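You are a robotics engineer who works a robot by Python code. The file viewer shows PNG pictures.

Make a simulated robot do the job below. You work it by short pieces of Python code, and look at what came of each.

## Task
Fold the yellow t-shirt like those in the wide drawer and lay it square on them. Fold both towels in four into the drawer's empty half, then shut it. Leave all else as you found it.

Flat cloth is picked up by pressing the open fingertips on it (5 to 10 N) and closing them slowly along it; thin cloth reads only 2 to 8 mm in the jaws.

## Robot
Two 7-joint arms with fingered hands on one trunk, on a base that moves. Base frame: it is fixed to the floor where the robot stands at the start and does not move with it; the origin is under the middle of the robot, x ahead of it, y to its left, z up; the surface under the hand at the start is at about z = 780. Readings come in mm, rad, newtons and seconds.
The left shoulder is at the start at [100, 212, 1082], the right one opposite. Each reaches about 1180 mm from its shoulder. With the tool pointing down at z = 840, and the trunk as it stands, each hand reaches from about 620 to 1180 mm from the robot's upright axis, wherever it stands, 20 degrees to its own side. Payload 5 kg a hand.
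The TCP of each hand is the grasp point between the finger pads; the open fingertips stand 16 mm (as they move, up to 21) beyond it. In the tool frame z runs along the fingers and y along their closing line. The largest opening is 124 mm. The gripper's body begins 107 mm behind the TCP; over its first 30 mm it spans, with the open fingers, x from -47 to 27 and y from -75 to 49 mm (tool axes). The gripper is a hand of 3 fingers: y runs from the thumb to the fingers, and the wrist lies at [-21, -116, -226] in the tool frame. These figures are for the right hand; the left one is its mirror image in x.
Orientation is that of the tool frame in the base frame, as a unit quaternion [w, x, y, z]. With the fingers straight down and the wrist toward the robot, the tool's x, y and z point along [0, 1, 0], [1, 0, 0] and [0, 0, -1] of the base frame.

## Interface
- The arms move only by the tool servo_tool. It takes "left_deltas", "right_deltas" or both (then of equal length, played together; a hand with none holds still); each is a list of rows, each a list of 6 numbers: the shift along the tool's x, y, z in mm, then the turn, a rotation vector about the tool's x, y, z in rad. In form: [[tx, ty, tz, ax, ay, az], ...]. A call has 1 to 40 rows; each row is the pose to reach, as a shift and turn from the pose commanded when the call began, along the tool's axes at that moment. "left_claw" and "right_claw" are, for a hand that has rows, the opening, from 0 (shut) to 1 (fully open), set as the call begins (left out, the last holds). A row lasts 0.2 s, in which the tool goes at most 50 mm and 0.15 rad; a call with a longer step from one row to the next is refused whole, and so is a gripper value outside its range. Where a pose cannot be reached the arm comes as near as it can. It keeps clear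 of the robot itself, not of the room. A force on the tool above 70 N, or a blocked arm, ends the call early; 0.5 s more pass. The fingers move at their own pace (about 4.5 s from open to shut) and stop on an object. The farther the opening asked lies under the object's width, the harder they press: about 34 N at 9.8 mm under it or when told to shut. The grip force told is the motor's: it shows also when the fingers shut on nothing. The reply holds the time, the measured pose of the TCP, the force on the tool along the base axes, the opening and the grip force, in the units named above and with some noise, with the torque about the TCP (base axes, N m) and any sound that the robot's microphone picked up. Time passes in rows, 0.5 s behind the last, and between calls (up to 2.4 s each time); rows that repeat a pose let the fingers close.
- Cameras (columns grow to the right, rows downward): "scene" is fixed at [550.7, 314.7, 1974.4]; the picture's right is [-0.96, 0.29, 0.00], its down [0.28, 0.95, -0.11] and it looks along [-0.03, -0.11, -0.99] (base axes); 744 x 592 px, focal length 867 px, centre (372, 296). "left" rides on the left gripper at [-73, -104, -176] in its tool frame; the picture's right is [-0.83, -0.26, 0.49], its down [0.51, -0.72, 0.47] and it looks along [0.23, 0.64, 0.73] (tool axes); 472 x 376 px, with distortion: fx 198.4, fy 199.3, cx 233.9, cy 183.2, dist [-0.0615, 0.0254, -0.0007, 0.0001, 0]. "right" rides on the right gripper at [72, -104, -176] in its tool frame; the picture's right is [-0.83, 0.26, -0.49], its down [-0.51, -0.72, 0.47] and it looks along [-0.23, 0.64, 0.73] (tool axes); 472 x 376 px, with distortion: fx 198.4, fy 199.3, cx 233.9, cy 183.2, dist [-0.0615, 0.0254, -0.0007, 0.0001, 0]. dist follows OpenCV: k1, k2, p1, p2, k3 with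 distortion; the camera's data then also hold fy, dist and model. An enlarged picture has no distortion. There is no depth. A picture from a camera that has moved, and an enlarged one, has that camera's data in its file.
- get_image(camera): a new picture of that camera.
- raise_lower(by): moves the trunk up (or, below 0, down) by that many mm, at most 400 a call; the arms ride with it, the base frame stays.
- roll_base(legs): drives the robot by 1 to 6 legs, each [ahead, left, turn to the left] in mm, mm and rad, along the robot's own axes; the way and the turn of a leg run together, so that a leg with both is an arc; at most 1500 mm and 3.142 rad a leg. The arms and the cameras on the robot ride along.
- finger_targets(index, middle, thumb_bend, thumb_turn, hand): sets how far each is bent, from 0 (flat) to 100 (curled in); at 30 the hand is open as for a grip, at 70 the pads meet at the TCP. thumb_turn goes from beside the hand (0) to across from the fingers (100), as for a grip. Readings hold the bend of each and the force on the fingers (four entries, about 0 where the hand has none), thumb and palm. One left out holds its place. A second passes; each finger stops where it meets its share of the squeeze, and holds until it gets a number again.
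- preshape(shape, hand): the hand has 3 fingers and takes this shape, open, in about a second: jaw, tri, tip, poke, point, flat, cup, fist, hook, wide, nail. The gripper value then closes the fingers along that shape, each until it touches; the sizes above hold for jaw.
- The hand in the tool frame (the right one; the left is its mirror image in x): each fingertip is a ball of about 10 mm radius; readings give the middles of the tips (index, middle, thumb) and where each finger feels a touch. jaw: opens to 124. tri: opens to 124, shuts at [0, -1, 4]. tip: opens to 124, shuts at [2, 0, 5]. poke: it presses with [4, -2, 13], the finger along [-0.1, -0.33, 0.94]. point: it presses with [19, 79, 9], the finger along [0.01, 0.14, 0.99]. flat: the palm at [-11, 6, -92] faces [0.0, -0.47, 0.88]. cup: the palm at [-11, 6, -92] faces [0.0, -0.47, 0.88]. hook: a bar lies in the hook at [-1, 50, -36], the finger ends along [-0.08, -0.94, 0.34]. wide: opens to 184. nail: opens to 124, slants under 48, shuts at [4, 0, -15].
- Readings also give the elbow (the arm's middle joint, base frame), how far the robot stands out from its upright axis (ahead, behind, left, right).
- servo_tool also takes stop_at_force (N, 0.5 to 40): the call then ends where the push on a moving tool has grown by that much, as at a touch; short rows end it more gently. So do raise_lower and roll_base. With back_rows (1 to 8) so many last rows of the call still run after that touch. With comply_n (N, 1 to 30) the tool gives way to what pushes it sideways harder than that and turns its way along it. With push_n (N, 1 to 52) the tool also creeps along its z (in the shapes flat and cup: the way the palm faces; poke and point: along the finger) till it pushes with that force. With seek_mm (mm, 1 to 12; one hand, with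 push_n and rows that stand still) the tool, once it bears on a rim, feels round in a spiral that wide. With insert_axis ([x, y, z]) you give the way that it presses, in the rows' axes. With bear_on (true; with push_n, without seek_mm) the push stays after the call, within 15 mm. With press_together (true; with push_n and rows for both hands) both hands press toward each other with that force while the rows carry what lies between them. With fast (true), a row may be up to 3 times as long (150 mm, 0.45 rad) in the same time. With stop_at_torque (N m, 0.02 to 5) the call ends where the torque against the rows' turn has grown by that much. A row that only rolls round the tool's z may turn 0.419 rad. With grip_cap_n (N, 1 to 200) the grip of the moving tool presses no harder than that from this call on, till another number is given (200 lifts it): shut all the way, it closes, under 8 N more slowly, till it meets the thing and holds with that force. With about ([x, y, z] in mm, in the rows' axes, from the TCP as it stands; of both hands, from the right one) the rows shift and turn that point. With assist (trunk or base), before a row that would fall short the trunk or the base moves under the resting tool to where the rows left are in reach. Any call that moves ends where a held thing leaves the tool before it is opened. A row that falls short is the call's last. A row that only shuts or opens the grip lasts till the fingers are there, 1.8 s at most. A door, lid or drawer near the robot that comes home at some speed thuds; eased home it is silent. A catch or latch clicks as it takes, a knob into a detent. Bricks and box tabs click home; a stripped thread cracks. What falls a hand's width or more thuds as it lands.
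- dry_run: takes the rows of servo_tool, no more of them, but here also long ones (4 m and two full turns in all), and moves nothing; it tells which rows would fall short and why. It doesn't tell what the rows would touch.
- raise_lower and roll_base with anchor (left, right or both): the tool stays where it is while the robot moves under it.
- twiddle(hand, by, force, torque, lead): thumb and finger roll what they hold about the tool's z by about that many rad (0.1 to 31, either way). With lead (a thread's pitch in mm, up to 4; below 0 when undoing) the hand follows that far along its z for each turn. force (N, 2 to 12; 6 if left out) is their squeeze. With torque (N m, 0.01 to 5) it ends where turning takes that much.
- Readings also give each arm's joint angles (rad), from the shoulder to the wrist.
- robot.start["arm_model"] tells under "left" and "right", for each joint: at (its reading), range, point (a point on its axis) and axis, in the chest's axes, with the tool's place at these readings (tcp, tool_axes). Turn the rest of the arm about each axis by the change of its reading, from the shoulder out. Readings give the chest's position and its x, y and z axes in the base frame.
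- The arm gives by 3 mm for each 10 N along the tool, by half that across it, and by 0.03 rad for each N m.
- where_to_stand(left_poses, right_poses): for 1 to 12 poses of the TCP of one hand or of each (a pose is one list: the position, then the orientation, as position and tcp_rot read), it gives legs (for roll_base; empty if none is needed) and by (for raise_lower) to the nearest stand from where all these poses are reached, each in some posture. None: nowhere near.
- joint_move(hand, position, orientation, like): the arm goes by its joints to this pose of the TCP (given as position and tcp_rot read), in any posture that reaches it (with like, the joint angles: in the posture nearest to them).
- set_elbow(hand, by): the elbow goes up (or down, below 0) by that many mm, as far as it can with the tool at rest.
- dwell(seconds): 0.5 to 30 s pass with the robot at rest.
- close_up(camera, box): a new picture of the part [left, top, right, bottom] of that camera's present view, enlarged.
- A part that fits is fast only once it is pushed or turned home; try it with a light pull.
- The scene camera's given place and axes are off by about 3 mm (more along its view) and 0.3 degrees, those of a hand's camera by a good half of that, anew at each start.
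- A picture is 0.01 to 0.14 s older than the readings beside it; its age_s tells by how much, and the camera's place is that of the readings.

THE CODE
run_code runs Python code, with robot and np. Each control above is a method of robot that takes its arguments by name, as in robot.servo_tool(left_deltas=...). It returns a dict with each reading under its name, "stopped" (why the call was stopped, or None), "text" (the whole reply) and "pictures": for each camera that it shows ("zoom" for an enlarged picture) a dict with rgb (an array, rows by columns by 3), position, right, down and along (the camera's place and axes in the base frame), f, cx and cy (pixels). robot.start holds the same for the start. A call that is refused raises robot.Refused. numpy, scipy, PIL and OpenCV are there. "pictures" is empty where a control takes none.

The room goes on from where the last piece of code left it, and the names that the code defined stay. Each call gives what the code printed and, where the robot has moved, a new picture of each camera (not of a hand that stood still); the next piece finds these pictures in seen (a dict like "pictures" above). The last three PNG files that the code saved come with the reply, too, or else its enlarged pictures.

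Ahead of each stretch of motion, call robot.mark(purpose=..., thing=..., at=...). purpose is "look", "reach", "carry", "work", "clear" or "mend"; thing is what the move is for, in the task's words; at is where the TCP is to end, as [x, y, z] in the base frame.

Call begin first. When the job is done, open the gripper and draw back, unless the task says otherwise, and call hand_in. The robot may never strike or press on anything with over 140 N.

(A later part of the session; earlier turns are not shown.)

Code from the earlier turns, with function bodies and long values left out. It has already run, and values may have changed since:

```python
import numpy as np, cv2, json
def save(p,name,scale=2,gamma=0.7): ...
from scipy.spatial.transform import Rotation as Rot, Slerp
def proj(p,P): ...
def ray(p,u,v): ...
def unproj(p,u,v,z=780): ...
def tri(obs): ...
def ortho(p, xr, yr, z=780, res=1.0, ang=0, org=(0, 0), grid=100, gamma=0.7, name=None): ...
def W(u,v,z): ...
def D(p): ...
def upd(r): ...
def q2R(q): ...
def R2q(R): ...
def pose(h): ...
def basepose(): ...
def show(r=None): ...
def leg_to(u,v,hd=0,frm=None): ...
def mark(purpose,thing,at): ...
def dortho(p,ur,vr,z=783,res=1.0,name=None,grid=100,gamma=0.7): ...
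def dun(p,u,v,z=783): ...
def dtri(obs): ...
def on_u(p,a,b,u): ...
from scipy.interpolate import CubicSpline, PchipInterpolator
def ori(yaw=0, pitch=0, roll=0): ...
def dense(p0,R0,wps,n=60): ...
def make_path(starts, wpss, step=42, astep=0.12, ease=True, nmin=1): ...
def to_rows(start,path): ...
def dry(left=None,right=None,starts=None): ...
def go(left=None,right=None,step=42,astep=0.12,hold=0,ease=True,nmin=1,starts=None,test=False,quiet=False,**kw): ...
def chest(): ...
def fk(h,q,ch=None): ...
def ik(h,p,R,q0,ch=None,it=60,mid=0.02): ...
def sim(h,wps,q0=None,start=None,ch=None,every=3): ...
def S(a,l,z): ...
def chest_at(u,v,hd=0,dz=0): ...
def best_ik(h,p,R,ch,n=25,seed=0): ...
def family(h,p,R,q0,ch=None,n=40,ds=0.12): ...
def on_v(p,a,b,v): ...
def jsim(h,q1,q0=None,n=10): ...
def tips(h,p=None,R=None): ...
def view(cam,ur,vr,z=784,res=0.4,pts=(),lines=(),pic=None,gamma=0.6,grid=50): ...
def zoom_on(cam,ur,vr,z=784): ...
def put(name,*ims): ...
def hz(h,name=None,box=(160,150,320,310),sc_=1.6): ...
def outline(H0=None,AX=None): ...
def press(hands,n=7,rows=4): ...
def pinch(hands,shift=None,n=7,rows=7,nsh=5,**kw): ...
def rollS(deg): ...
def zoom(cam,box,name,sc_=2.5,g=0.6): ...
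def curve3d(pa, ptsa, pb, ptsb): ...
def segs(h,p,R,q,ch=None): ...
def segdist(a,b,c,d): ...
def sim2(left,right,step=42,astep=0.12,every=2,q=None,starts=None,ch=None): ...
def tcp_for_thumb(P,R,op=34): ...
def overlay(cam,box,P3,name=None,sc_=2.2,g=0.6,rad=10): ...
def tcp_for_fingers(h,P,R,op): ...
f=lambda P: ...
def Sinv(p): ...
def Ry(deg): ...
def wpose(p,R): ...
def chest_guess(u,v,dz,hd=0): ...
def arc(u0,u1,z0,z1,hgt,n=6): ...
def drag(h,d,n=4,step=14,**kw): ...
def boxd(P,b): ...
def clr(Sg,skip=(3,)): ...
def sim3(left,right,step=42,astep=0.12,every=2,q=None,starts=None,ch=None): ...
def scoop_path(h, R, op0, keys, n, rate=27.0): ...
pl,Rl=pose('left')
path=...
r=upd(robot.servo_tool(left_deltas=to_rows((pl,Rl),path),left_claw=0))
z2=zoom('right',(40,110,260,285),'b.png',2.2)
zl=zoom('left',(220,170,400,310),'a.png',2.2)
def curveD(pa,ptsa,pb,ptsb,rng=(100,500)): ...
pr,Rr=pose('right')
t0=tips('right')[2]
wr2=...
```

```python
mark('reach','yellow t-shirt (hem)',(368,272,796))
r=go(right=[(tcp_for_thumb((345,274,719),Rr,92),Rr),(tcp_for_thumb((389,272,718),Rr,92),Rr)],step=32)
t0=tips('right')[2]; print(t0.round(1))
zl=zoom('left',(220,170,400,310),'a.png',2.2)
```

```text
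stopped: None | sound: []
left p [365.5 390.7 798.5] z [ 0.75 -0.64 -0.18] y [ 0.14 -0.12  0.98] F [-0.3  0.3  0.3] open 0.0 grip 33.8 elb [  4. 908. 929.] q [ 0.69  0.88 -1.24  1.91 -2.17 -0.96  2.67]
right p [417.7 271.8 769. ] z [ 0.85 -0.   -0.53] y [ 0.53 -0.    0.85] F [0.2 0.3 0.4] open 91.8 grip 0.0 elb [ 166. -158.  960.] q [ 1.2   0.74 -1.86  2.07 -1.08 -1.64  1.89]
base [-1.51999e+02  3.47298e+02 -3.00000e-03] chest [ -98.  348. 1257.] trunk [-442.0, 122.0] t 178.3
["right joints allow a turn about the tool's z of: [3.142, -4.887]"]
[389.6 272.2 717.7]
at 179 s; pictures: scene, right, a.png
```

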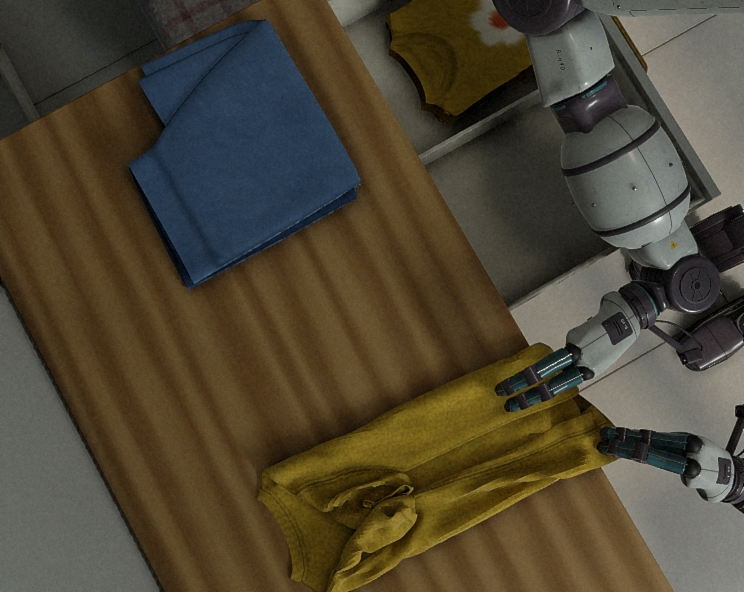

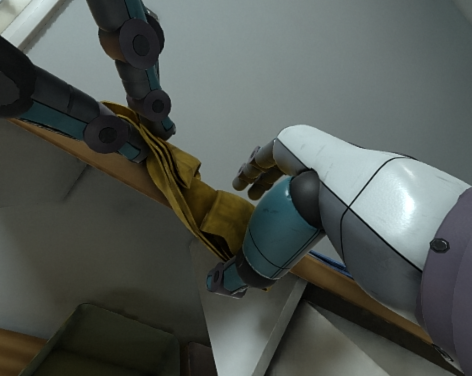

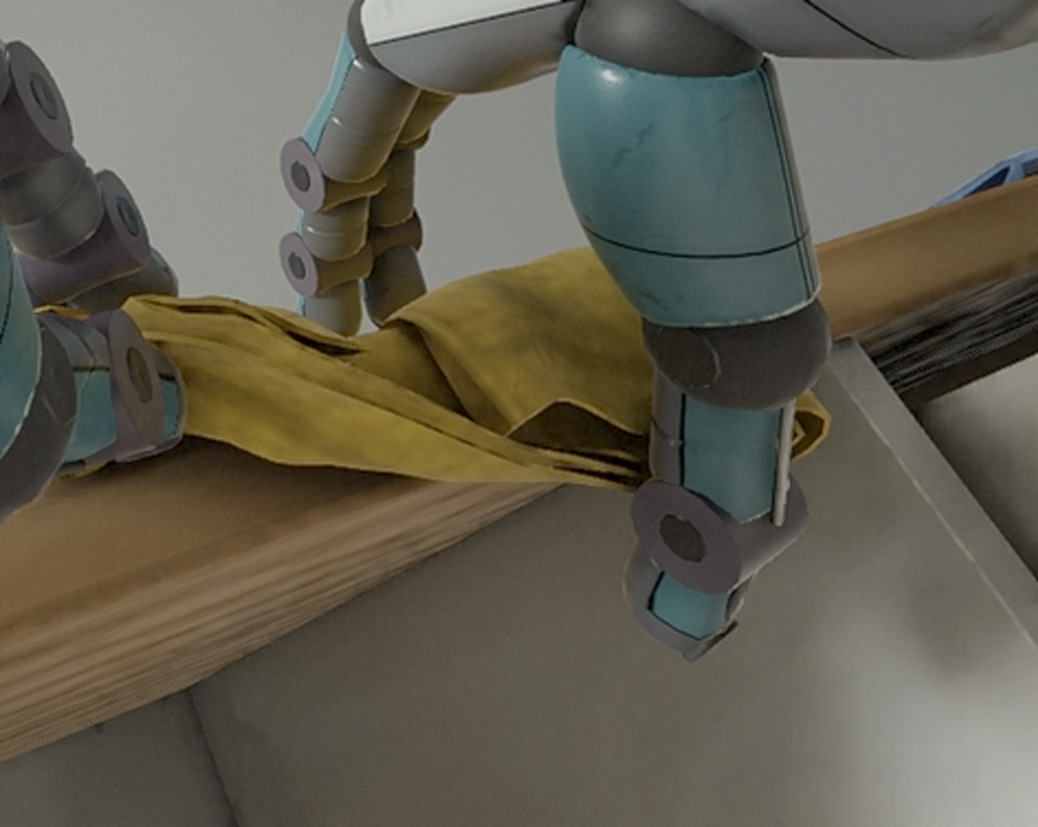

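```python
pr,Rr=pose('right')
path=scoop_path('right',Rr,91.8,[(0,t0),(2,(389,272,729)),(4,(373,272,738)),(6,(357,272,753)),(9,(354,272,776)),(12,(359,272,785)),(15,(363,272,785))],20)
print(np.array([p for p,R in path]).round(0)[::3])
r=upd(robot.servo_tool(right_deltas=to_rows((pr,Rr),path),right_claw=0)); show(r); print(tips('right').round(1))
zl=zoom('left',(220,150,400,290),'a.png',2.2)
zr=zoom('right',(120,140,300,280),'b.png',2.2)
```

```text
[[416. 272. 771.]
 [395. 272. 779.]
 [373. 272. 795.]
 [368. 272. 807.]
 [369. 272. 805.]
 [368. 272. 798.]
 [367. 272. 797.]]
stopped: None | sound: []
left p [365.4 390.8 798.4] z [ 0.75 -0.64 -0.18] y [ 0.14 -0.12  0.98] F [-0.4  0.1  0.2] open 0.0 grip 34.1 elb [  4. 908. 929.] q [ 0.69  0.88 -1.24  1.91 -2.17 -0.96  2.67]
right p [367.  271.7 796.3] z [ 0.85 -0.   -0.53] y [ 0.53 -0.    0.85] F [0.2 0.4 0.6] open 0.0 grip 34.0 elb [ 150. -168.  958.] q [ 1.16  0.76 -1.88  2.19 -1.14 -1.71  1.81]
base [-1.51999e+02  3.47298e+02 -3.00000e-03] chest [ -98.  348. 1257.] trunk [-442.0, 122.0] t 183.0
[[375.9 281.1 798.6]
 [372.6 258.8 795. ]
 [363.7 272.6 782.6]]
at 183 s; pictures: scene, right, a.png, b.png
```

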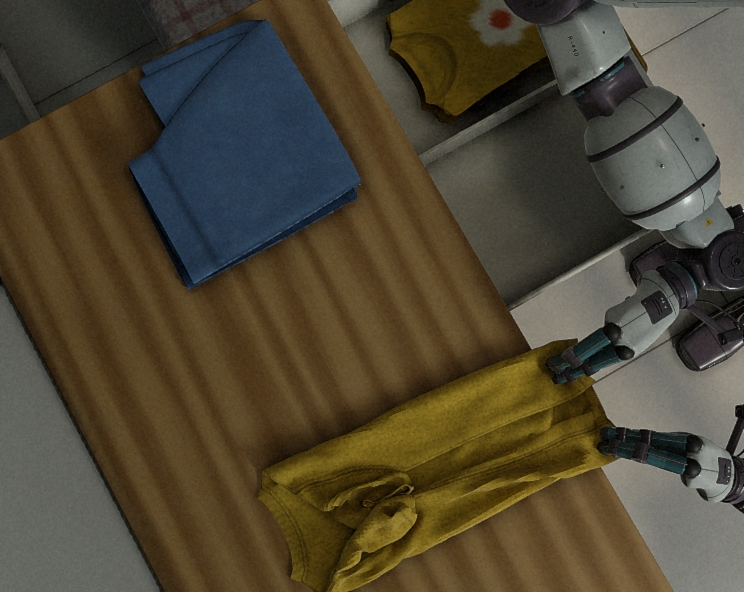

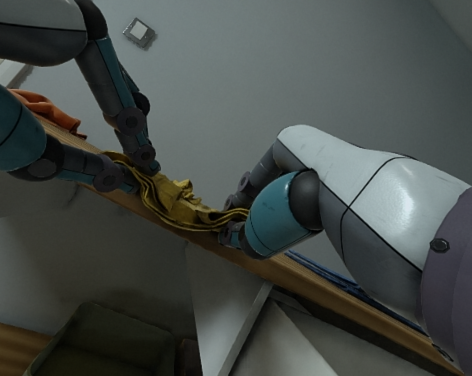

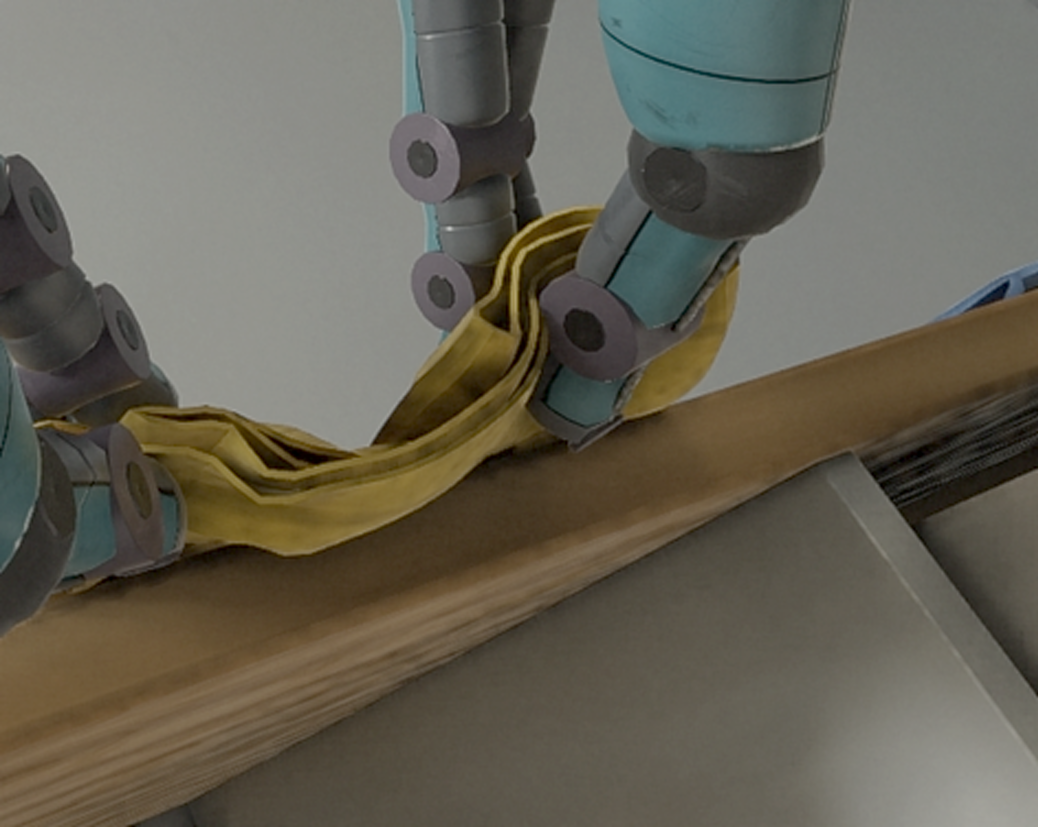

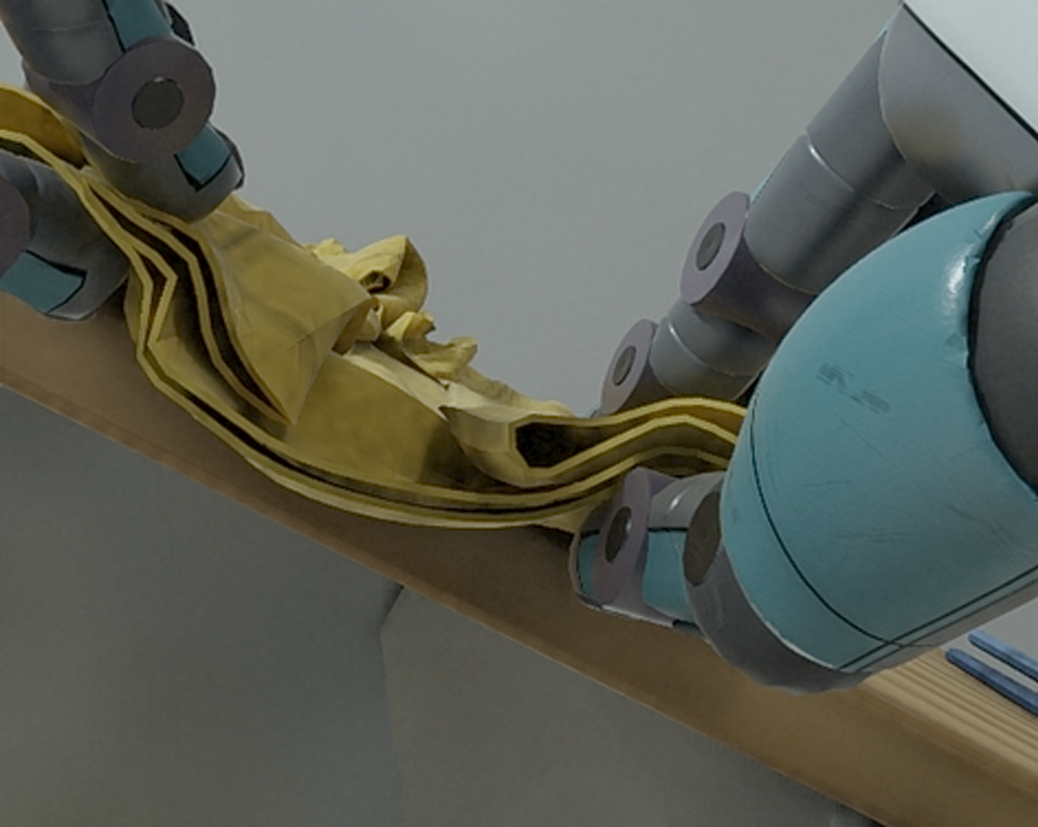

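```python
put('a.png',view('scene',(300,880),(150,470),z=786,res=0.6))
pl,Rl=pose('left'); pr,Rr=pose('right')
def foldwp(p,R,u1,v1,z1,hgt,rot,n=6):
    return [(np.array([u,p[1]+(v1-p[1])*(u-p[0])/(u1-p[0]),z]),Ry(-rot*t)@R) for u,z,t in arc(p[0],u1,p[2],z1,hgt,n)]
for rot in (88,100):
    wl=foldwp(pl,Rl,768,361,832,125,rot); wr=foldwp(pr,Rr,756,241,830,125,rot)
    print(rot); q=sim3(wl,wr,every=3); r=go(left=wl,right=wr,test=True,step=36)
```

```text
88
0 gap 35  | l err0 j7:0.36 elb[  6 919 942] clr54(2 top) | r err0 j4:0.25 elb[ 126 -181  953] clr59(1 front)
3 gap 36  | l err0 j4:0.30 elb[ 27 938 973] clr109(2 top) | r err0 j4:0.07 elb[ 157 -194  993] clr147(2 top)
6 gap 36  | l err0 j4:0.40 elb[ 136  926 1027] clr141(1 top) | r err0 j4:0.29 elb[ 220 -174 1040] clr196(2 top)
9 gap 36  | l err0 j4:0.72 elb[ 244  885 1111] clr168(2 top) | r err0 j6:0.57 elb[ 284 -121 1071] clr187(2 top)
12 gap 37  | l err0 j3:0.16 elb[ 362  739 1295] clr110(2 top) | r err0 j6:0.56 elb[ 344  -24 1092] clr120(2 top)
14 gap 37  | l err0 j3:-0.00 elb[ 383  678 1287] clr68(2 top) | r err0 j6:0.54 elb[ 365   38 1099] clr72(2 top)
16 rows: every row is in reach
left fingertips at the last pose, as now bent (base frame): [[672.0, 517.0, 834.0], [665.0, 532.0, 822.0], [652.0, 520.0, 831.0]]
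right fingertips at the last pose, as now bent (base frame): [[682.0, 416.0, 823.0], [684.0, 395.0, 825.0], [669.0, 404.0, 834.0]]
100
0 gap 35  | l err0 j7:0.36 elb[  6 919 942] clr53(2 top) | r err0 j4:0.25 elb[ 126 -181  953] clr57(1 front)
3 gap 36  | l err0 j4:0.29 elb[ 20 941 974] clr106(2 top) | r err0 j4:0.06 elb[ 151 -194  988] clr139(2 top)
6 gap 36  | l err0 j4:0.36 elb[ 130  934 1034] clr148(1 top) | r err0 j4:0.27 elb[ 219 -174 1038] clr193(2 top)
9 gap 36  | l err0 j4:0.69 elb[ 243  892 1126] clr172(2 top) | r err0 j6:0.51 elb[ 287 -118 1075] clr189(2 top)
12 gap 36  | l err0 j3:0.68 elb[ 331  802 1206] clr126(2 top) | r err0 j6:0.48 elb[ 351  -16 1103] clr133(2 top)
15 gap 36  | l err0 j2:0.86 elb[ 347  737 1123] clr61(2 top) | r err0 j4:0.23 elb[ 388  158 1148] clr59(2 top)
17 rows: every row is in reach
left fingertips at the last pose, as now bent (base frame): [[672.0, 517.0, 833.0], [663.0, 531.0, 823.0], [653.0, 520.0, 835.0]]
right fingertips at the last pose, as now bent (base frame): [[680.0, 416.0, 822.0], [682.0, 395.0, 826.0], [670.0, 404.0, 837.0]]
at 183 s; pictures: scene, a.png
```

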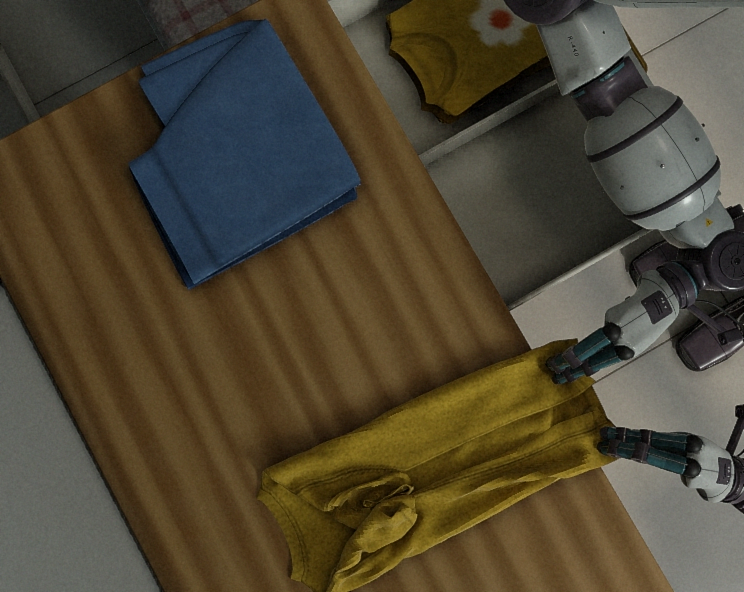

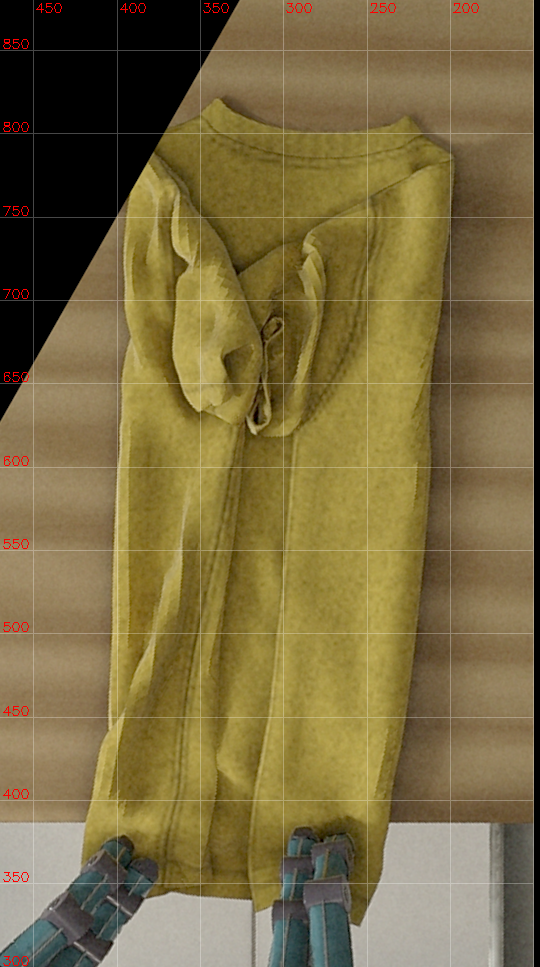

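```python
wl=foldwp(pl,Rl,770,357,834,125,95); wr=foldwp(pr,Rr,750,240,828,125,95)
mark('work','yellow t-shirt (fold in half)',wr[-1][0])
r=go(left=wl,right=wr,step=34,hold=1)
put('a.png',hz('left',box=(130,110,370,300)),hz('right',box=(100,110,340,300)))
```

```text
stopped: None | sound: []
left p [770.2 359.4 834.9] z [-0.24 -0.64 -0.73] y [ 0.97 -0.11 -0.22] F [-0.4  0.4  0.8] open 0.0 grip 34.1 elb [ 386.  665. 1282.] q [ 2.17  0.26 -2.57  1.08  0.31  0.38  2.81]
right p [749.5 241.3 829.7] z [-0.6  0.  -0.8] y [ 0.8  0.  -0.6] F [0.6 1.  0.2] open 0.0 grip 33.7 elb [ 380.   68. 1132.] q [ 1.77  0.22 -1.33  0.66  1.27 -1.48  0.43]
base [-1.52097e+02  3.47320e+02 -3.00000e-03] chest [ -99.  348. 1257.] trunk [-442.0, 122.0] t 187.8
["left joints allow a turn about the tool's z of: [1.047, 0.0]", "right joints allow a turn about the tool's z of: [0.698, -0.524]"]
at 188 s; pictures: scene, right, left, a.png
```

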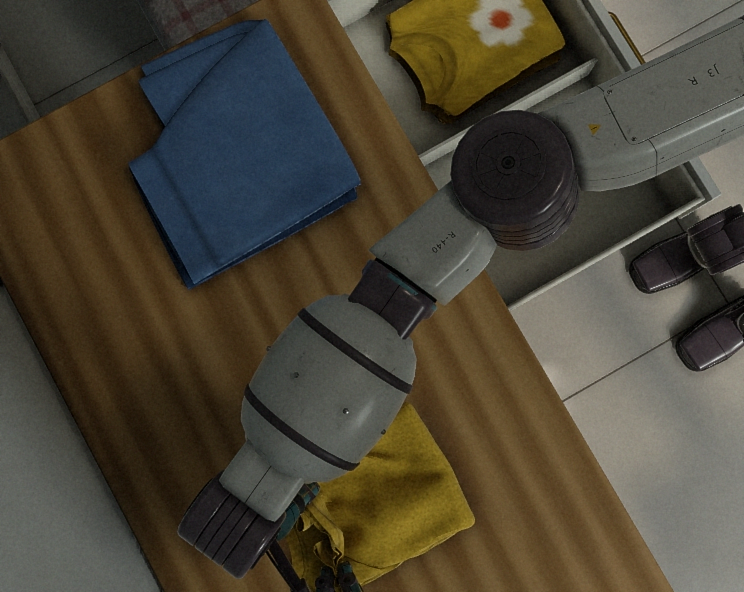

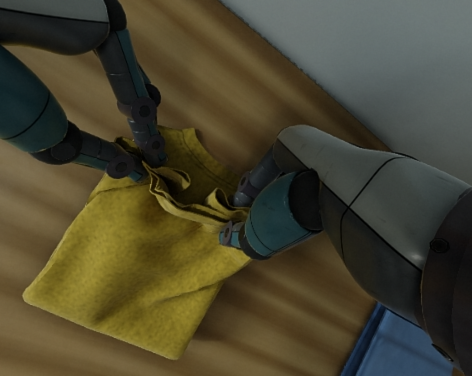

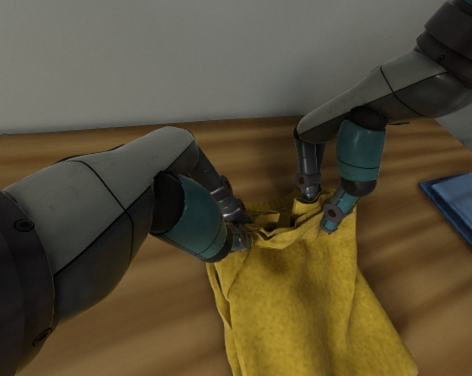

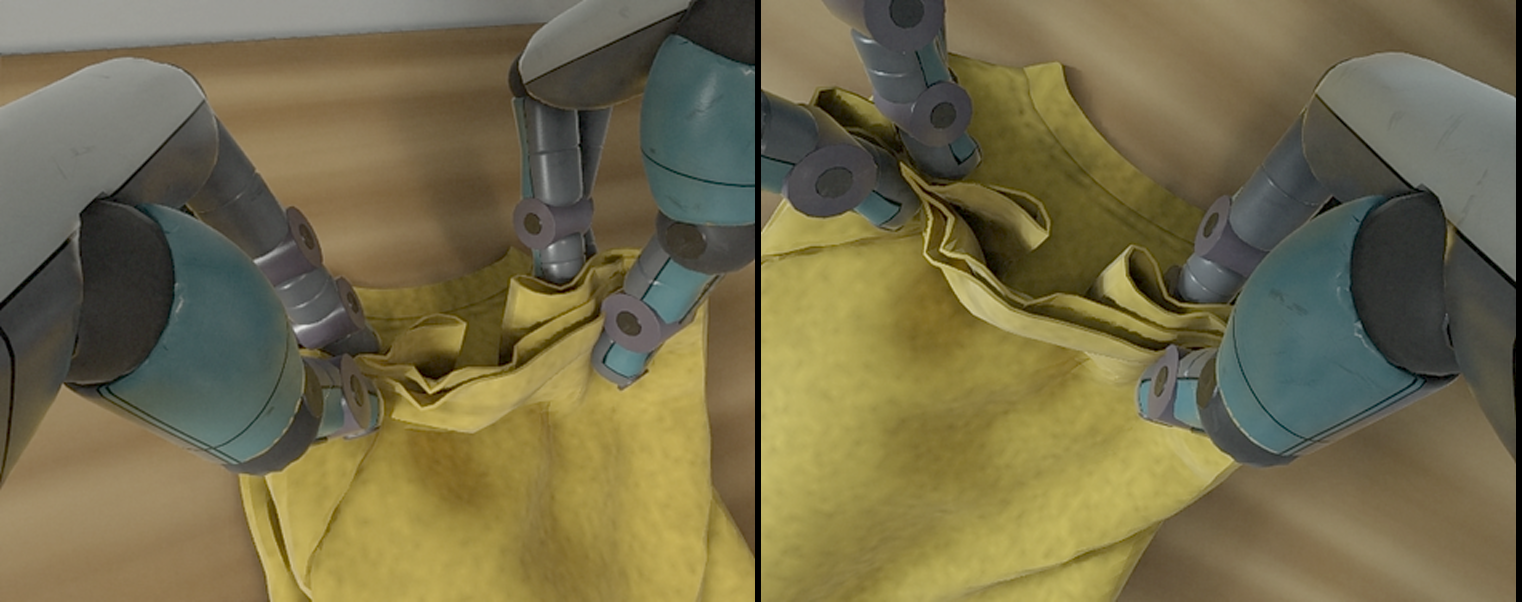

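```python
put('a.png',view('right',(500,860),(150,450),z=792,res=0.55,pic=seen['right']),view('scene',(500,860),(150,450),z=792,res=0.55))
zl=robot.close_up(camera='left',box=[130,110,370,300])['pictures']['zoom']; zr=robot.close_up(camera='right',box=[100,110,340,300])['pictures']['zoom']
for n,a,b in [('hem mid outer',(472,432),(968-761,312)),('rflap in',(512,277),(1133-761,245)),('lflap in',(466,322),(1050-761,232))]:
    print(n,dtri([(zl,a[0]/1.6,a[1]/1.6),(zr,b[0]/1.6,b[1]/1.6)]))
for h in('left','right'): print(tips(h).round(0))
```

```text
hem mid outer (array([730.7, 314.1, 833.3]), [array([0.9, 0.8]), array([ 0.1, -1.4])])
rflap in (array([775.4, 283.6, 854.2]), [array([1.3, 1.1]), array([ 0.1, -2.1])])
lflap in (array([765.7, 305.9, 846.8]), [array([0.7, 0.6]), array([ 0.1, -1.2])])
[[772. 349. 836.]
 [769. 365. 825.]
 [754. 357. 835.]]
[[751. 251. 821.]
 [748. 231. 824.]
 [736. 242. 834.]]
at 188 s; pictures: a.png
```

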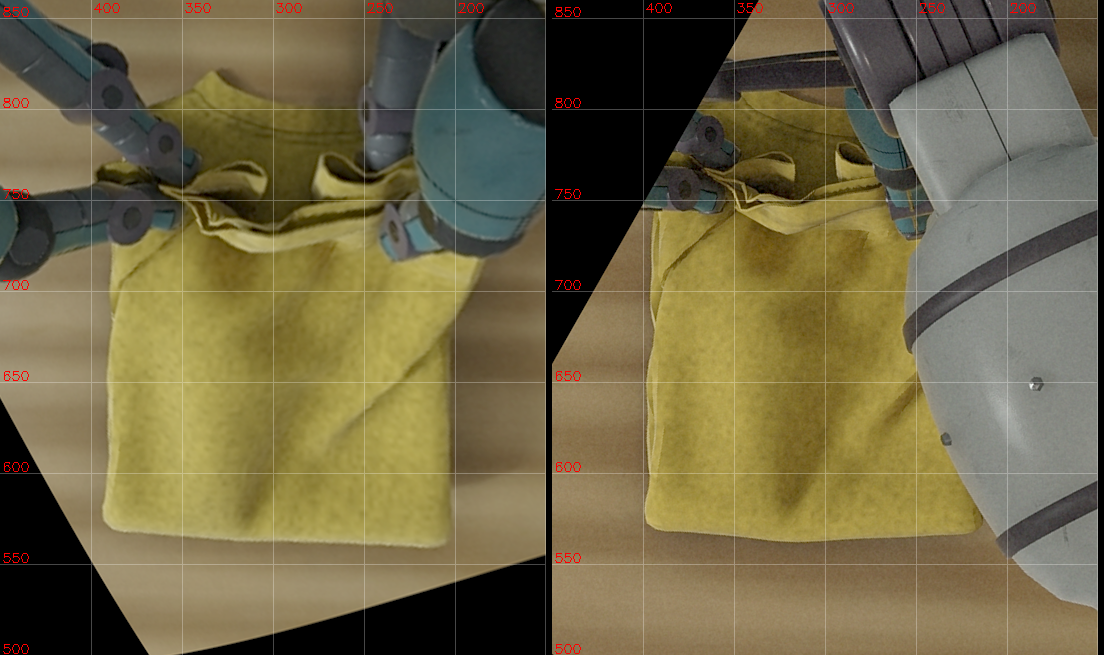

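```python
pl,Rl=pose('left'); pr,Rr=pose('right')
wl=[(pl+[8,7,-5],Ry(-4)@Rl)]; wr=[(pr+[8,-5,-4],Ry(-3)@Rr)]
r=go(left=wl,right=wr,test=True,nmin=3)
mark('work','yellow t-shirt (lay the hem)',wr[-1][0])
r=go(left=wl,right=wr,nmin=3)
put('a.png',hz('left',box=(130,110,370,300)),hz('right',box=(100,110,340,300)))
```

```text
3 rows: every row is in reach
left fingertips at the last pose, as now bent (base frame): [[681.0, 522.0, 831.0], [672.0, 537.0, 820.0], [661.0, 526.0, 831.0]]
right fingertips at the last pose, as now bent (base frame): [[684.0, 409.0, 816.0], [686.0, 389.0, 820.0], [673.0, 398.0, 830.0]]
stopped: None | sound: []
left p [778.2 366.3 830.1] z [-0.29 -0.64 -0.71] y [ 0.95 -0.11 -0.29] F [-0.5 -0.1  0.5] open 0.0 grip 33.5 elb [ 390.  654. 1267.] q [ 2.14  0.24 -2.58  0.98  0.24  0.49  2.92]
right p [757.7 237.  825.4] z [-0.64 -0.   -0.77] y [ 0.77  0.   -0.64] F [ 0.3  0.7 -0.2] open 0.0 grip 34.0 elb [ 387.  117. 1141.] q [ 1.79  0.11 -1.32  0.43  1.29 -1.49  0.3 ]
base [-1.51999e+02  3.47298e+02 -3.00000e-03] chest [ -99.  348. 1257.] trunk [-442.0, 122.0] t 189.2
["left joints allow a turn about the tool's z of: [0.873, 0.0]", "right joints allow a turn about the tool's z of: [0.349, -0.175]"]
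at 190 s; pictures: scene, right, left, a.png
```

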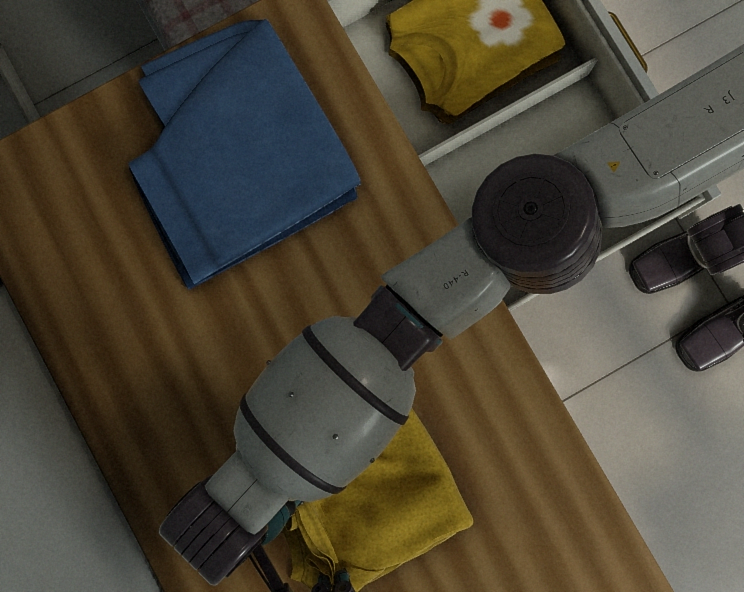

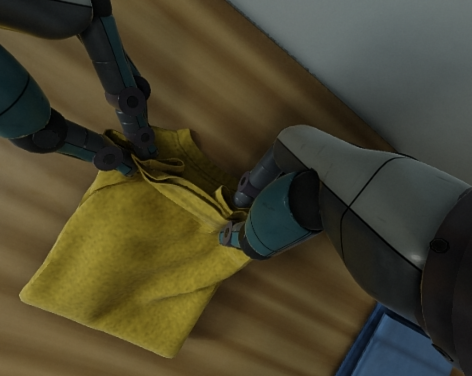

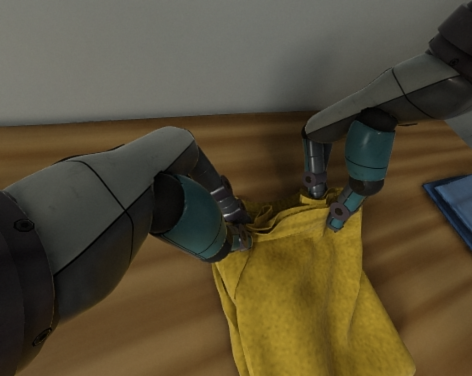

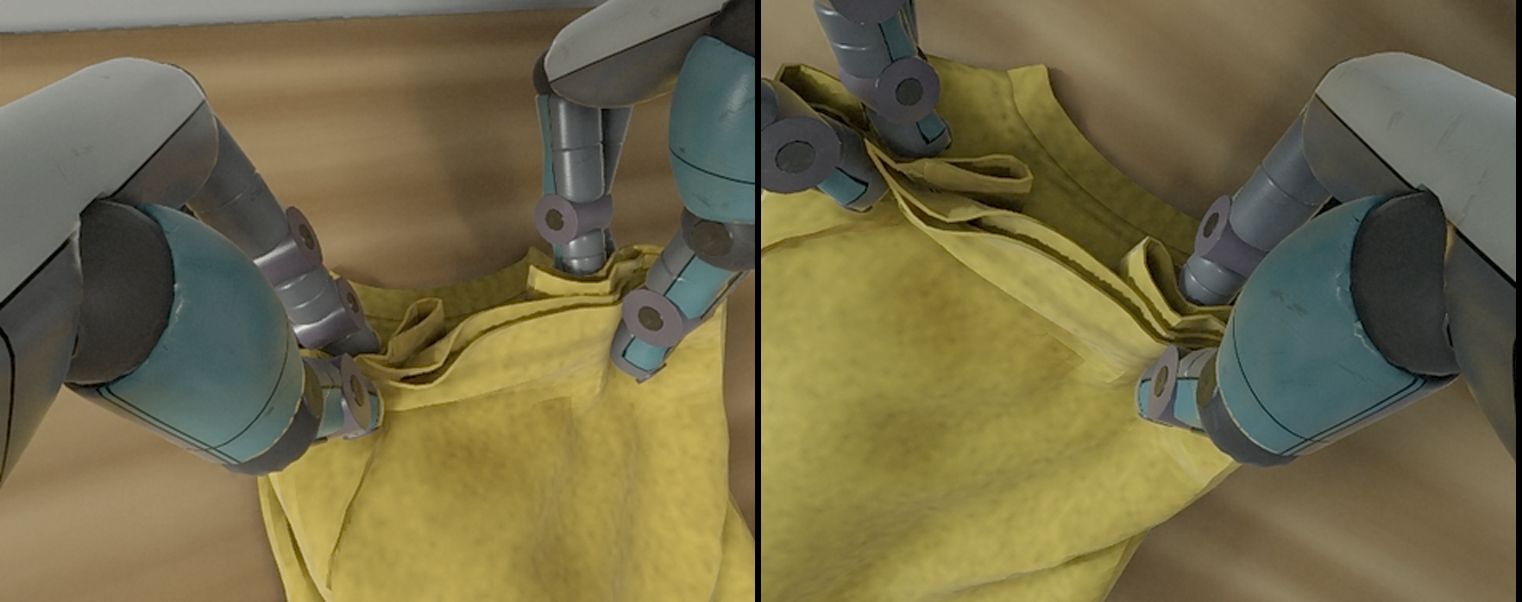

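```python
pl,Rl=pose('left'); pr,Rr=pose('right')
def lin(p,R,p1,R1,n):
    sl=Slerp([0,1],Rot.from_matrix(np.array([R,R1]))); return [(p+(np.array(p1)-p)*k/n,sl(k/n).as_matrix()) for k in range(1,n+1)]
pathl=lin(pl,Rl,pl+[16,0,0],Ry(6)@Rl,9); pathr=lin(pr,Rr,pr+[16,0,0],Ry(12)@Rr,9)
pathl+=make_path({'left':pathl[-1]},{'left':[(pl+[18,10,30],Ry(12)@Rl),(pl+[10,40,80],Ry(24)@Rl)]},step=30)['left']
n=len(pathl)-9
pathr+=make_path({'right':pathr[-1]},{'right':[(pr+[20,0,30],Ry(20)@Rr),(pr+[5,0,80],Ry(34)@Rr)]},step=30,nmin=n)['right']
print(len(pathl),len(pathr))
while len(pathl)<len(pathr): pathl.append(pathl[-1])
kw=dict(left_deltas=to_rows((pl,Rl),pathl),right_deltas=to_rows((pr,Rr),pathr))
print(robot.dry_run(**kw)['text'])
mark('clear','yellow t-shirt',pathr[-1][0])
r=upd(robot.servo_tool(**kw,left_claw=46/124,right_claw=60/124)); show(r)
put('a.png',hz('left',box=(150,140,390,330)),hz('right',box=(60,140,300,330)))
```

```text
14 14
every row is in reach
left fingertips at the last pose, as now bent (base frame): [[681.0, 563.0, 912.0], [678.0, 579.0, 899.0], [663.0, 567.0, 904.0]]
right fingertips at the last pose, as now bent (base frame): [[693.0, 411.0, 898.0], [695.0, 391.0, 900.0], [677.0, 399.0, 902.0]]
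stopped: None | sound: []
left p [789.  405.9 909.5] z [ 0.02 -0.64 -0.77] y [ 0.99 -0.12  0.13] F [-0.   0.3  0.5] open 46.1 grip 0.0 elb [ 345.  777. 1278.] q [ 2.15  0.53 -2.25  1.29  0.15  0.11  2.51]
right p [762.9 235.6 904.8] z [-0.1  -0.01 -0.99] y [ 0.99 -0.   -0.1 ] F [ 0.5  0.4 -0.1] open 60.1 grip 0.0 elb [ 338.  -77. 1146.] q [ 1.78  0.53 -1.38  1.35  0.93 -1.21  0.87]
base [-1.51902e+02  3.47276e+02 -3.00000e-03] chest [ -98.  348. 1257.] trunk [-442.0, 122.0] t 194.9
at 195 s; pictures: scene, right, left, a.png
```

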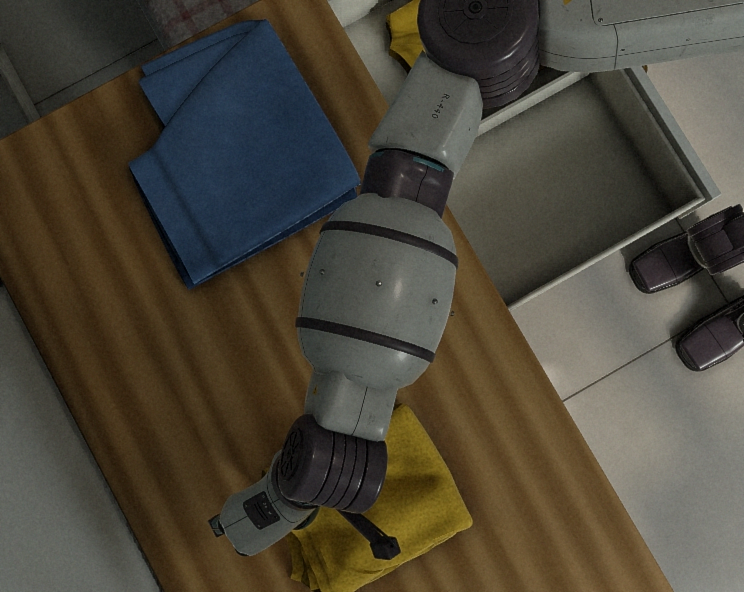

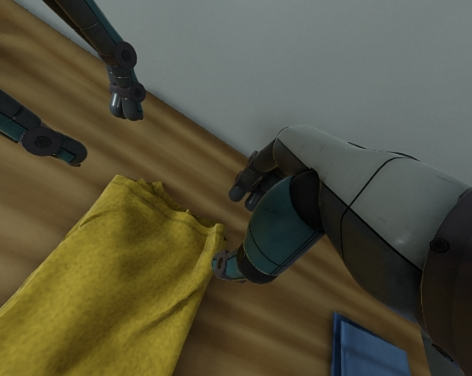

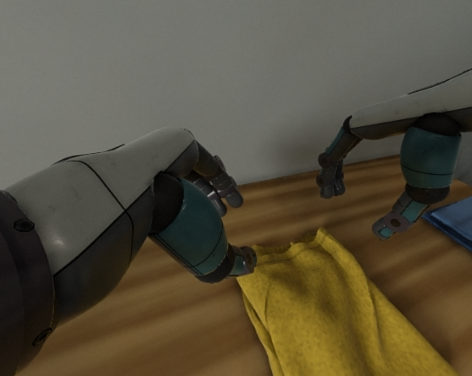

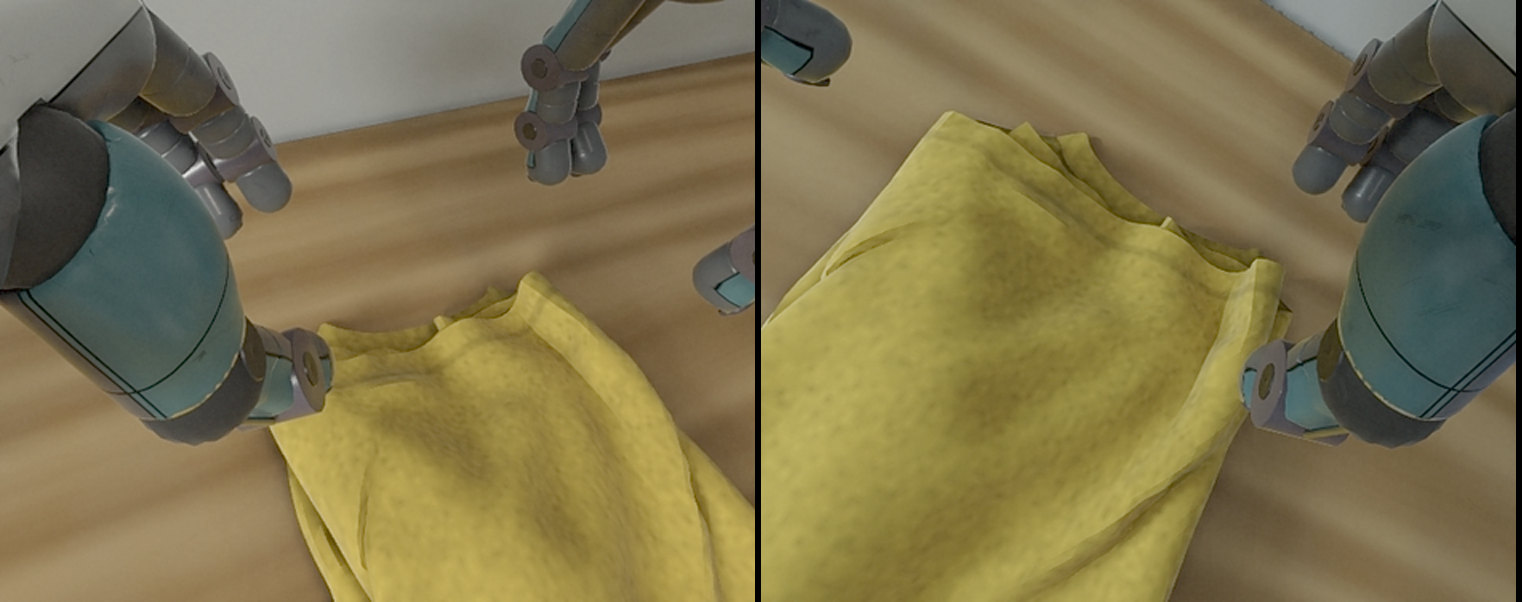

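```python
put('a.png',view('right',(540,860),(160,440),z=795,res=0.5,pic=seen['right']),view('scene',(540,860),(160,440),z=795,res=0.5))
pl,Rl=pose('left'); pr,Rr=pose('right')
zl=robot.close_up(camera='left',box=[150,140,390,330])['pictures']['zoom']; zr=robot.close_up(camera='right',box=[60,140,300,330])['pictures']['zoom']
for n,a,b in [('hem r corner',(530,272),(1258-761,260)),('collar l',(322,323),(1085-761,134)),('flap r',(440,316),(1167-761,217))]:
    print(n,dtri([(zl,a[0]/1.6,a[1]/1.6),(zr,b[0]/1.6,b[1]/1.6)]))
c0=np.array([690,297,805.]); c1=np.array([468,385,805.])
wl=[(np.array([640,560,930.]),ori(-20,20))]
y0=-30
wr=[(c0+[0,0,40],ori(y0,2.3))]
q=sim3(wl,wr,every=4)
st={'left':wl[-1],'right':(c0,ori(y0,2.3))}
wr2=[(c0+(c1-c0)*t,ori(y0+185*t,2.3)) for t in np.linspace(0,1,7)[1:]]
q2=sim3(None,wr2,every=3,q=q,starts=st)
r=go(right=wr+[st['right']]+wr2,test=True,astep=0.14)
```

```text
hem r corner (array([789.9, 233.6, 830.4]), [array([2.6, 3.8]), array([ 1.8, -4.6])])
collar l (array([825.2, 334.9, 781.9]), [array([1.5, 3.2]), array([ 1.5, -3.3])])
flap r (array([798.3, 277.7, 800.2]), [array([1.6, 2.8]), array([ 1.3, -3.1])])
0 gap 95  | l err0 j3:0.28 elb[ 338  791 1293] clr154(2 top) | r err0 j6:0.77 elb[ 337  -76 1140] clr158(2 top)
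4 gap 79  | l err0 j3:0.12 elb[ 262  878 1355] clr182(2 top) | r err0 j6:0.52 elb[ 335  -51 1098] clr120(2 top)
6 gap 77  | l err0 j3:0.25 elb[ 215  931 1319] clr188(2 top) | r err0 j6:0.41 elb[ 336  -34 1080] clr105(2 top)
0 gap 85  | r err0 j6:0.50 elb[ 327  -38 1062] clr65(2 top)
3 gap 115  | r err0 j6:0.71 elb[ 307  -79 1063] clr65(2 top)
6 gap 144  | r err0 j4:0.79 elb[ 290 -110 1067] clr65(2 top)
9 gap 134  | r err0 j4:0.78 elb[ 281 -130 1078] clr65(2 top)
12 gap 126  | r err0 j4:0.81 elb[ 282 -136 1089] clr65(2 top)
15 gap 123  | r err0 j4:0.86 elb[ 286 -127 1082] clr65(2 top)
18 gap 125  | r err0 j4:0.93 elb[ 293 -104 1066] clr65(2 top)
21 gap 131  | r err0 j6:0.75 elb[ 306  -73 1054] clr65(2 top)
24 gap 129  | r err0 j6:0.54 elb[ 321  -37 1050] clr65(2 top)
27 gap 88  | r err0 j6:0.39 elb[ 333   -8 1051] clr65(2 top)
29 rows: every row is in reach
right fingertips at the last pose, as now bent (base frame): [[328.0, 481.0, 802.0], [333.0, 504.0, 802.0], [409.0, 472.0, 800.0]]
at 195 s; pictures: scene, a.png
```

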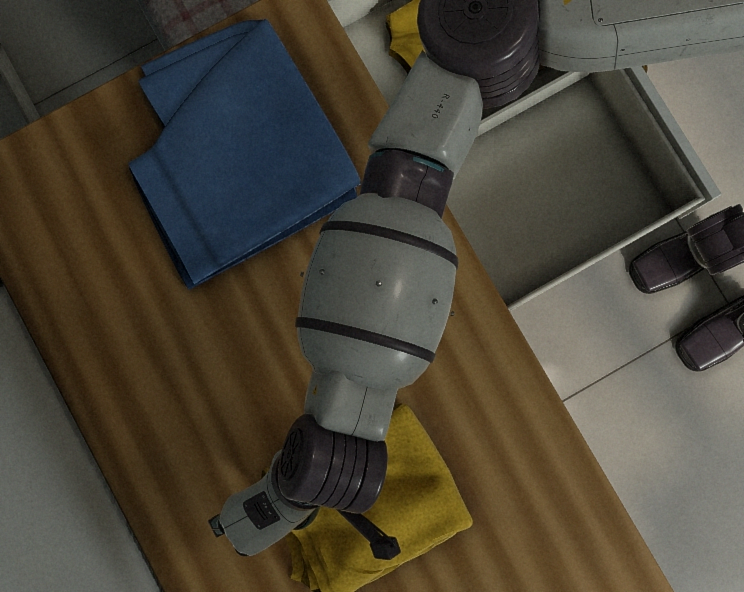

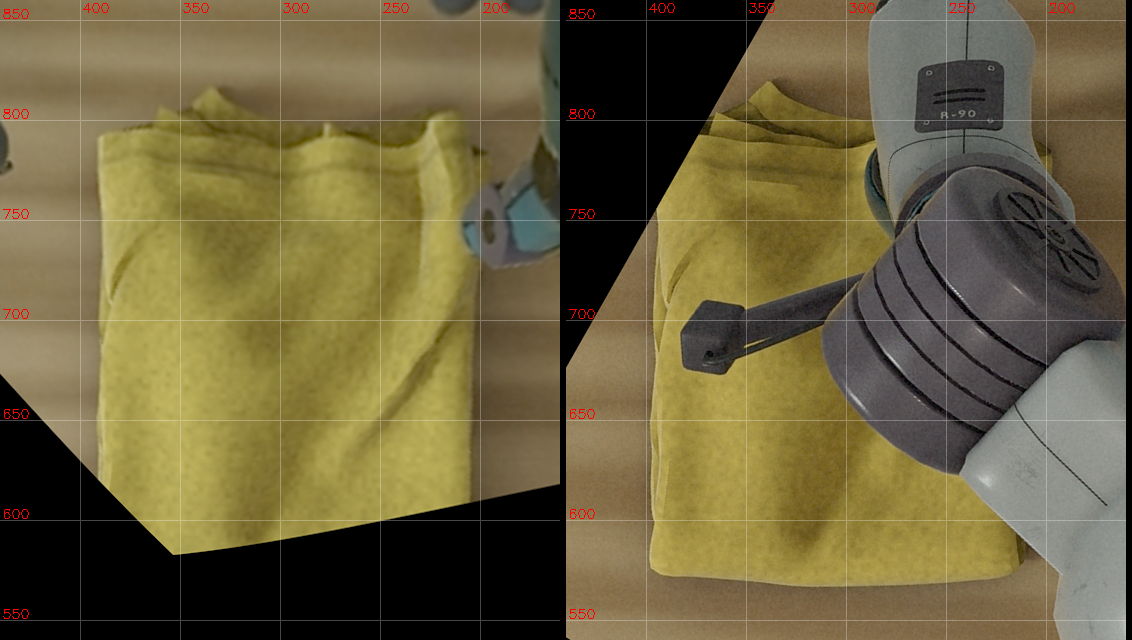

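```python
c0=np.array([668,301,835.]); y0=-30
RLs=ori(-40,80)
wl=[(np.array([690,480,925.]),ori(-25,15,-20)),(np.array([520,545,900.]),ori(-40,45)),(np.array([380,545,865.]),ori(-40,70)),(np.array([305,520,815.]),RLs)]
wr=[(pr+[-10,5,0],ori(-4,-3)),(np.array([720,265,895.]),ori(-15,0)),(np.array([680,295,870.]),ori(-27,2.3)),(c0,ori(y0,2.3))]
q=sim3(wl,wr,every=2); print(q['left'].round(2))
r=go(left=wl,right=wr,test=True)
```

```text
0 gap 99  | l err0 j3:0.30 elb[ 338  792 1288] clr156(2 top) | r err0 j6:0.79 elb[ 337  -77 1143] clr163(2 top)
2 gap 135  | l err0 j3:0.23 elb[ 305  837 1320] clr173(2 top) | r err0 j6:0.77 elb[ 333  -81 1136] clr164(2 top)
4 gap 140  | l err0 j3:0.29 elb[ 253  901 1304] clr178(2 top) | r err0 j6:0.73 elb[ 330  -82 1129] clr164(2 top)
6 gap 171  | l err0 j4:0.59 elb[ 155  975 1203] clr165(2 top) | r err0 j6:0.67 elb[ 329  -80 1121] clr161(2 top)
8 gap 208  | l err0 j4:0.46 elb[  40  997 1093] clr134(1 top) | r err0 j6:0.60 elb[ 329  -75 1111] clr156(2 top)
10 gap 227  | l err0 j4:0.40 elb[-129  891  905] clr99(1 top) | r err0 j6:0.50 elb[ 330  -63 1098] clr147(2 top)
12 gap 242  | l err0 j4:0.42 elb[-238  733  829] clr90(2 top) | r err0 j6:0.40 elb[ 330  -48 1081] clr132(2 top)
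14 gap 266  | l err0 j4:0.51 elb[-290  649  826] clr101(2 top) | r err0 j6:0.37 elb[ 326  -39 1062] clr103(2 top)
15 gap 272  | l err0 j4:0.54 elb[-298  639  828] clr107(2 top) | r err0 j6:0.37 elb[ 324  -37 1057] clr95(2 top)
[-0.09  0.15  0.18  1.98 -0.66  0.98  1.04]
16 rows: every row is in reach
left fingertips at the last pose, as now bent (base frame): [[186.0, 561.0, 847.0], [196.0, 583.0, 847.0], [178.0, 574.0, 782.0]]
right fingertips at the last pose, as now bent (base frame): [[624.0, 440.0, 832.0], [617.0, 417.0, 832.0], [544.0, 456.0, 830.0]]
at 195 s; pictures: scene
```

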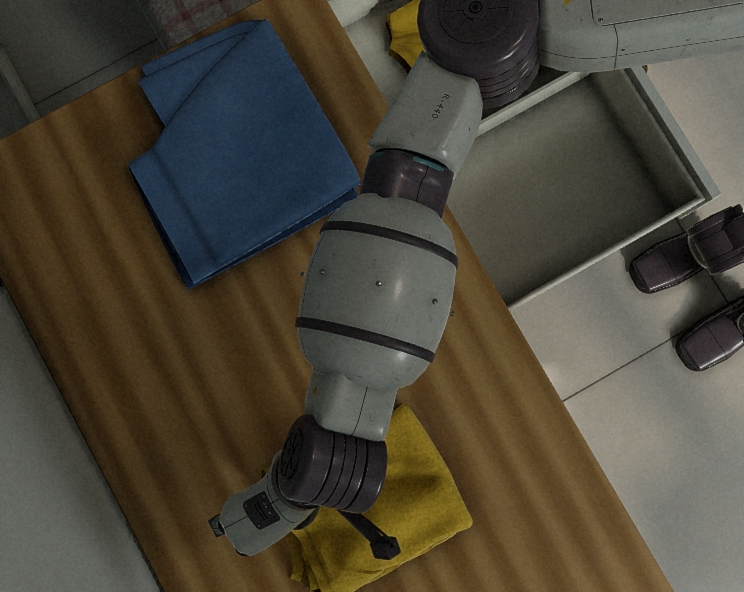

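```python
mark('reach','yellow t-shirt (turn it on the table)',(668,301,808))
wr[-1]=(np.array([668,301,826.]),ori(y0,2.3))
r=go(left=wl,right=wr,left_claw=100/124,right_claw=108/124)
r=press(['right'],n=6,rows=6); show(r); print(tips('right').round(0))
```

```text
stopped: None | sound: []
left p [303.2 518.3 816.5] z [ 0.76 -0.63 -0.17] y [ 0.13 -0.11  0.98] F [-0.4  0.5  0.8] open 100.8 grip 0.1 elb [  57.  981. 1066.] q [ 1.16  1.14 -1.95  1.98 -2.03 -1.38  2.65]
right p [667.3 301.8 826. ] z [ 0.04 -0.01 -1.  ] y [ 0.87 -0.5   0.04] F [0.2 0.3 0. ] open 108.2 grip 0.1 elb [ 333.  -41. 1084.] q [ 1.64  0.45 -1.46  1.6   0.54 -1.58  1.68]
base [-1.51999e+02  3.47298e+02 -3.00000e-03] chest [ -99.  348. 1258.] trunk [-442.0, 122.0] t 198.6
["left joints allow a turn about the tool's z of: [2.793, -0.698]", "right joints allow a turn about the tool's z of: [1.571, -4.189]"]
stopped: None | sound: []
left p [303.5 517.7 816.1] z [ 0.76 -0.63 -0.18] y [ 0.13 -0.11  0.98] F [-0.4  0.1  0.3] open 100.8 grip 0.1 elb [  57.  981. 1066.] q [ 1.16  1.14 -1.95  1.98 -2.03 -1.37  2.65]
right p [667.9 301.8 811.7] z [ 0.04 -0.01 -1.  ] y [ 0.87 -0.5   0.04] F [0.3 0.4 0.7] open 107.9 grip 0.0 elb [ 331.  -40. 1076.] q [ 1.63  0.45 -1.47  1.59  0.52 -1.56  1.68]
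base [-1.51999e+02  3.47298e+02 -3.00000e-03] chest [ -99.  348. 1257.] trunk [-442.0, 122.0] t 200.3
[[728. 278. 809.]
 [714. 256. 808.]
 [612. 334. 806.]]
at 200 s; pictures: scene, right, left
```

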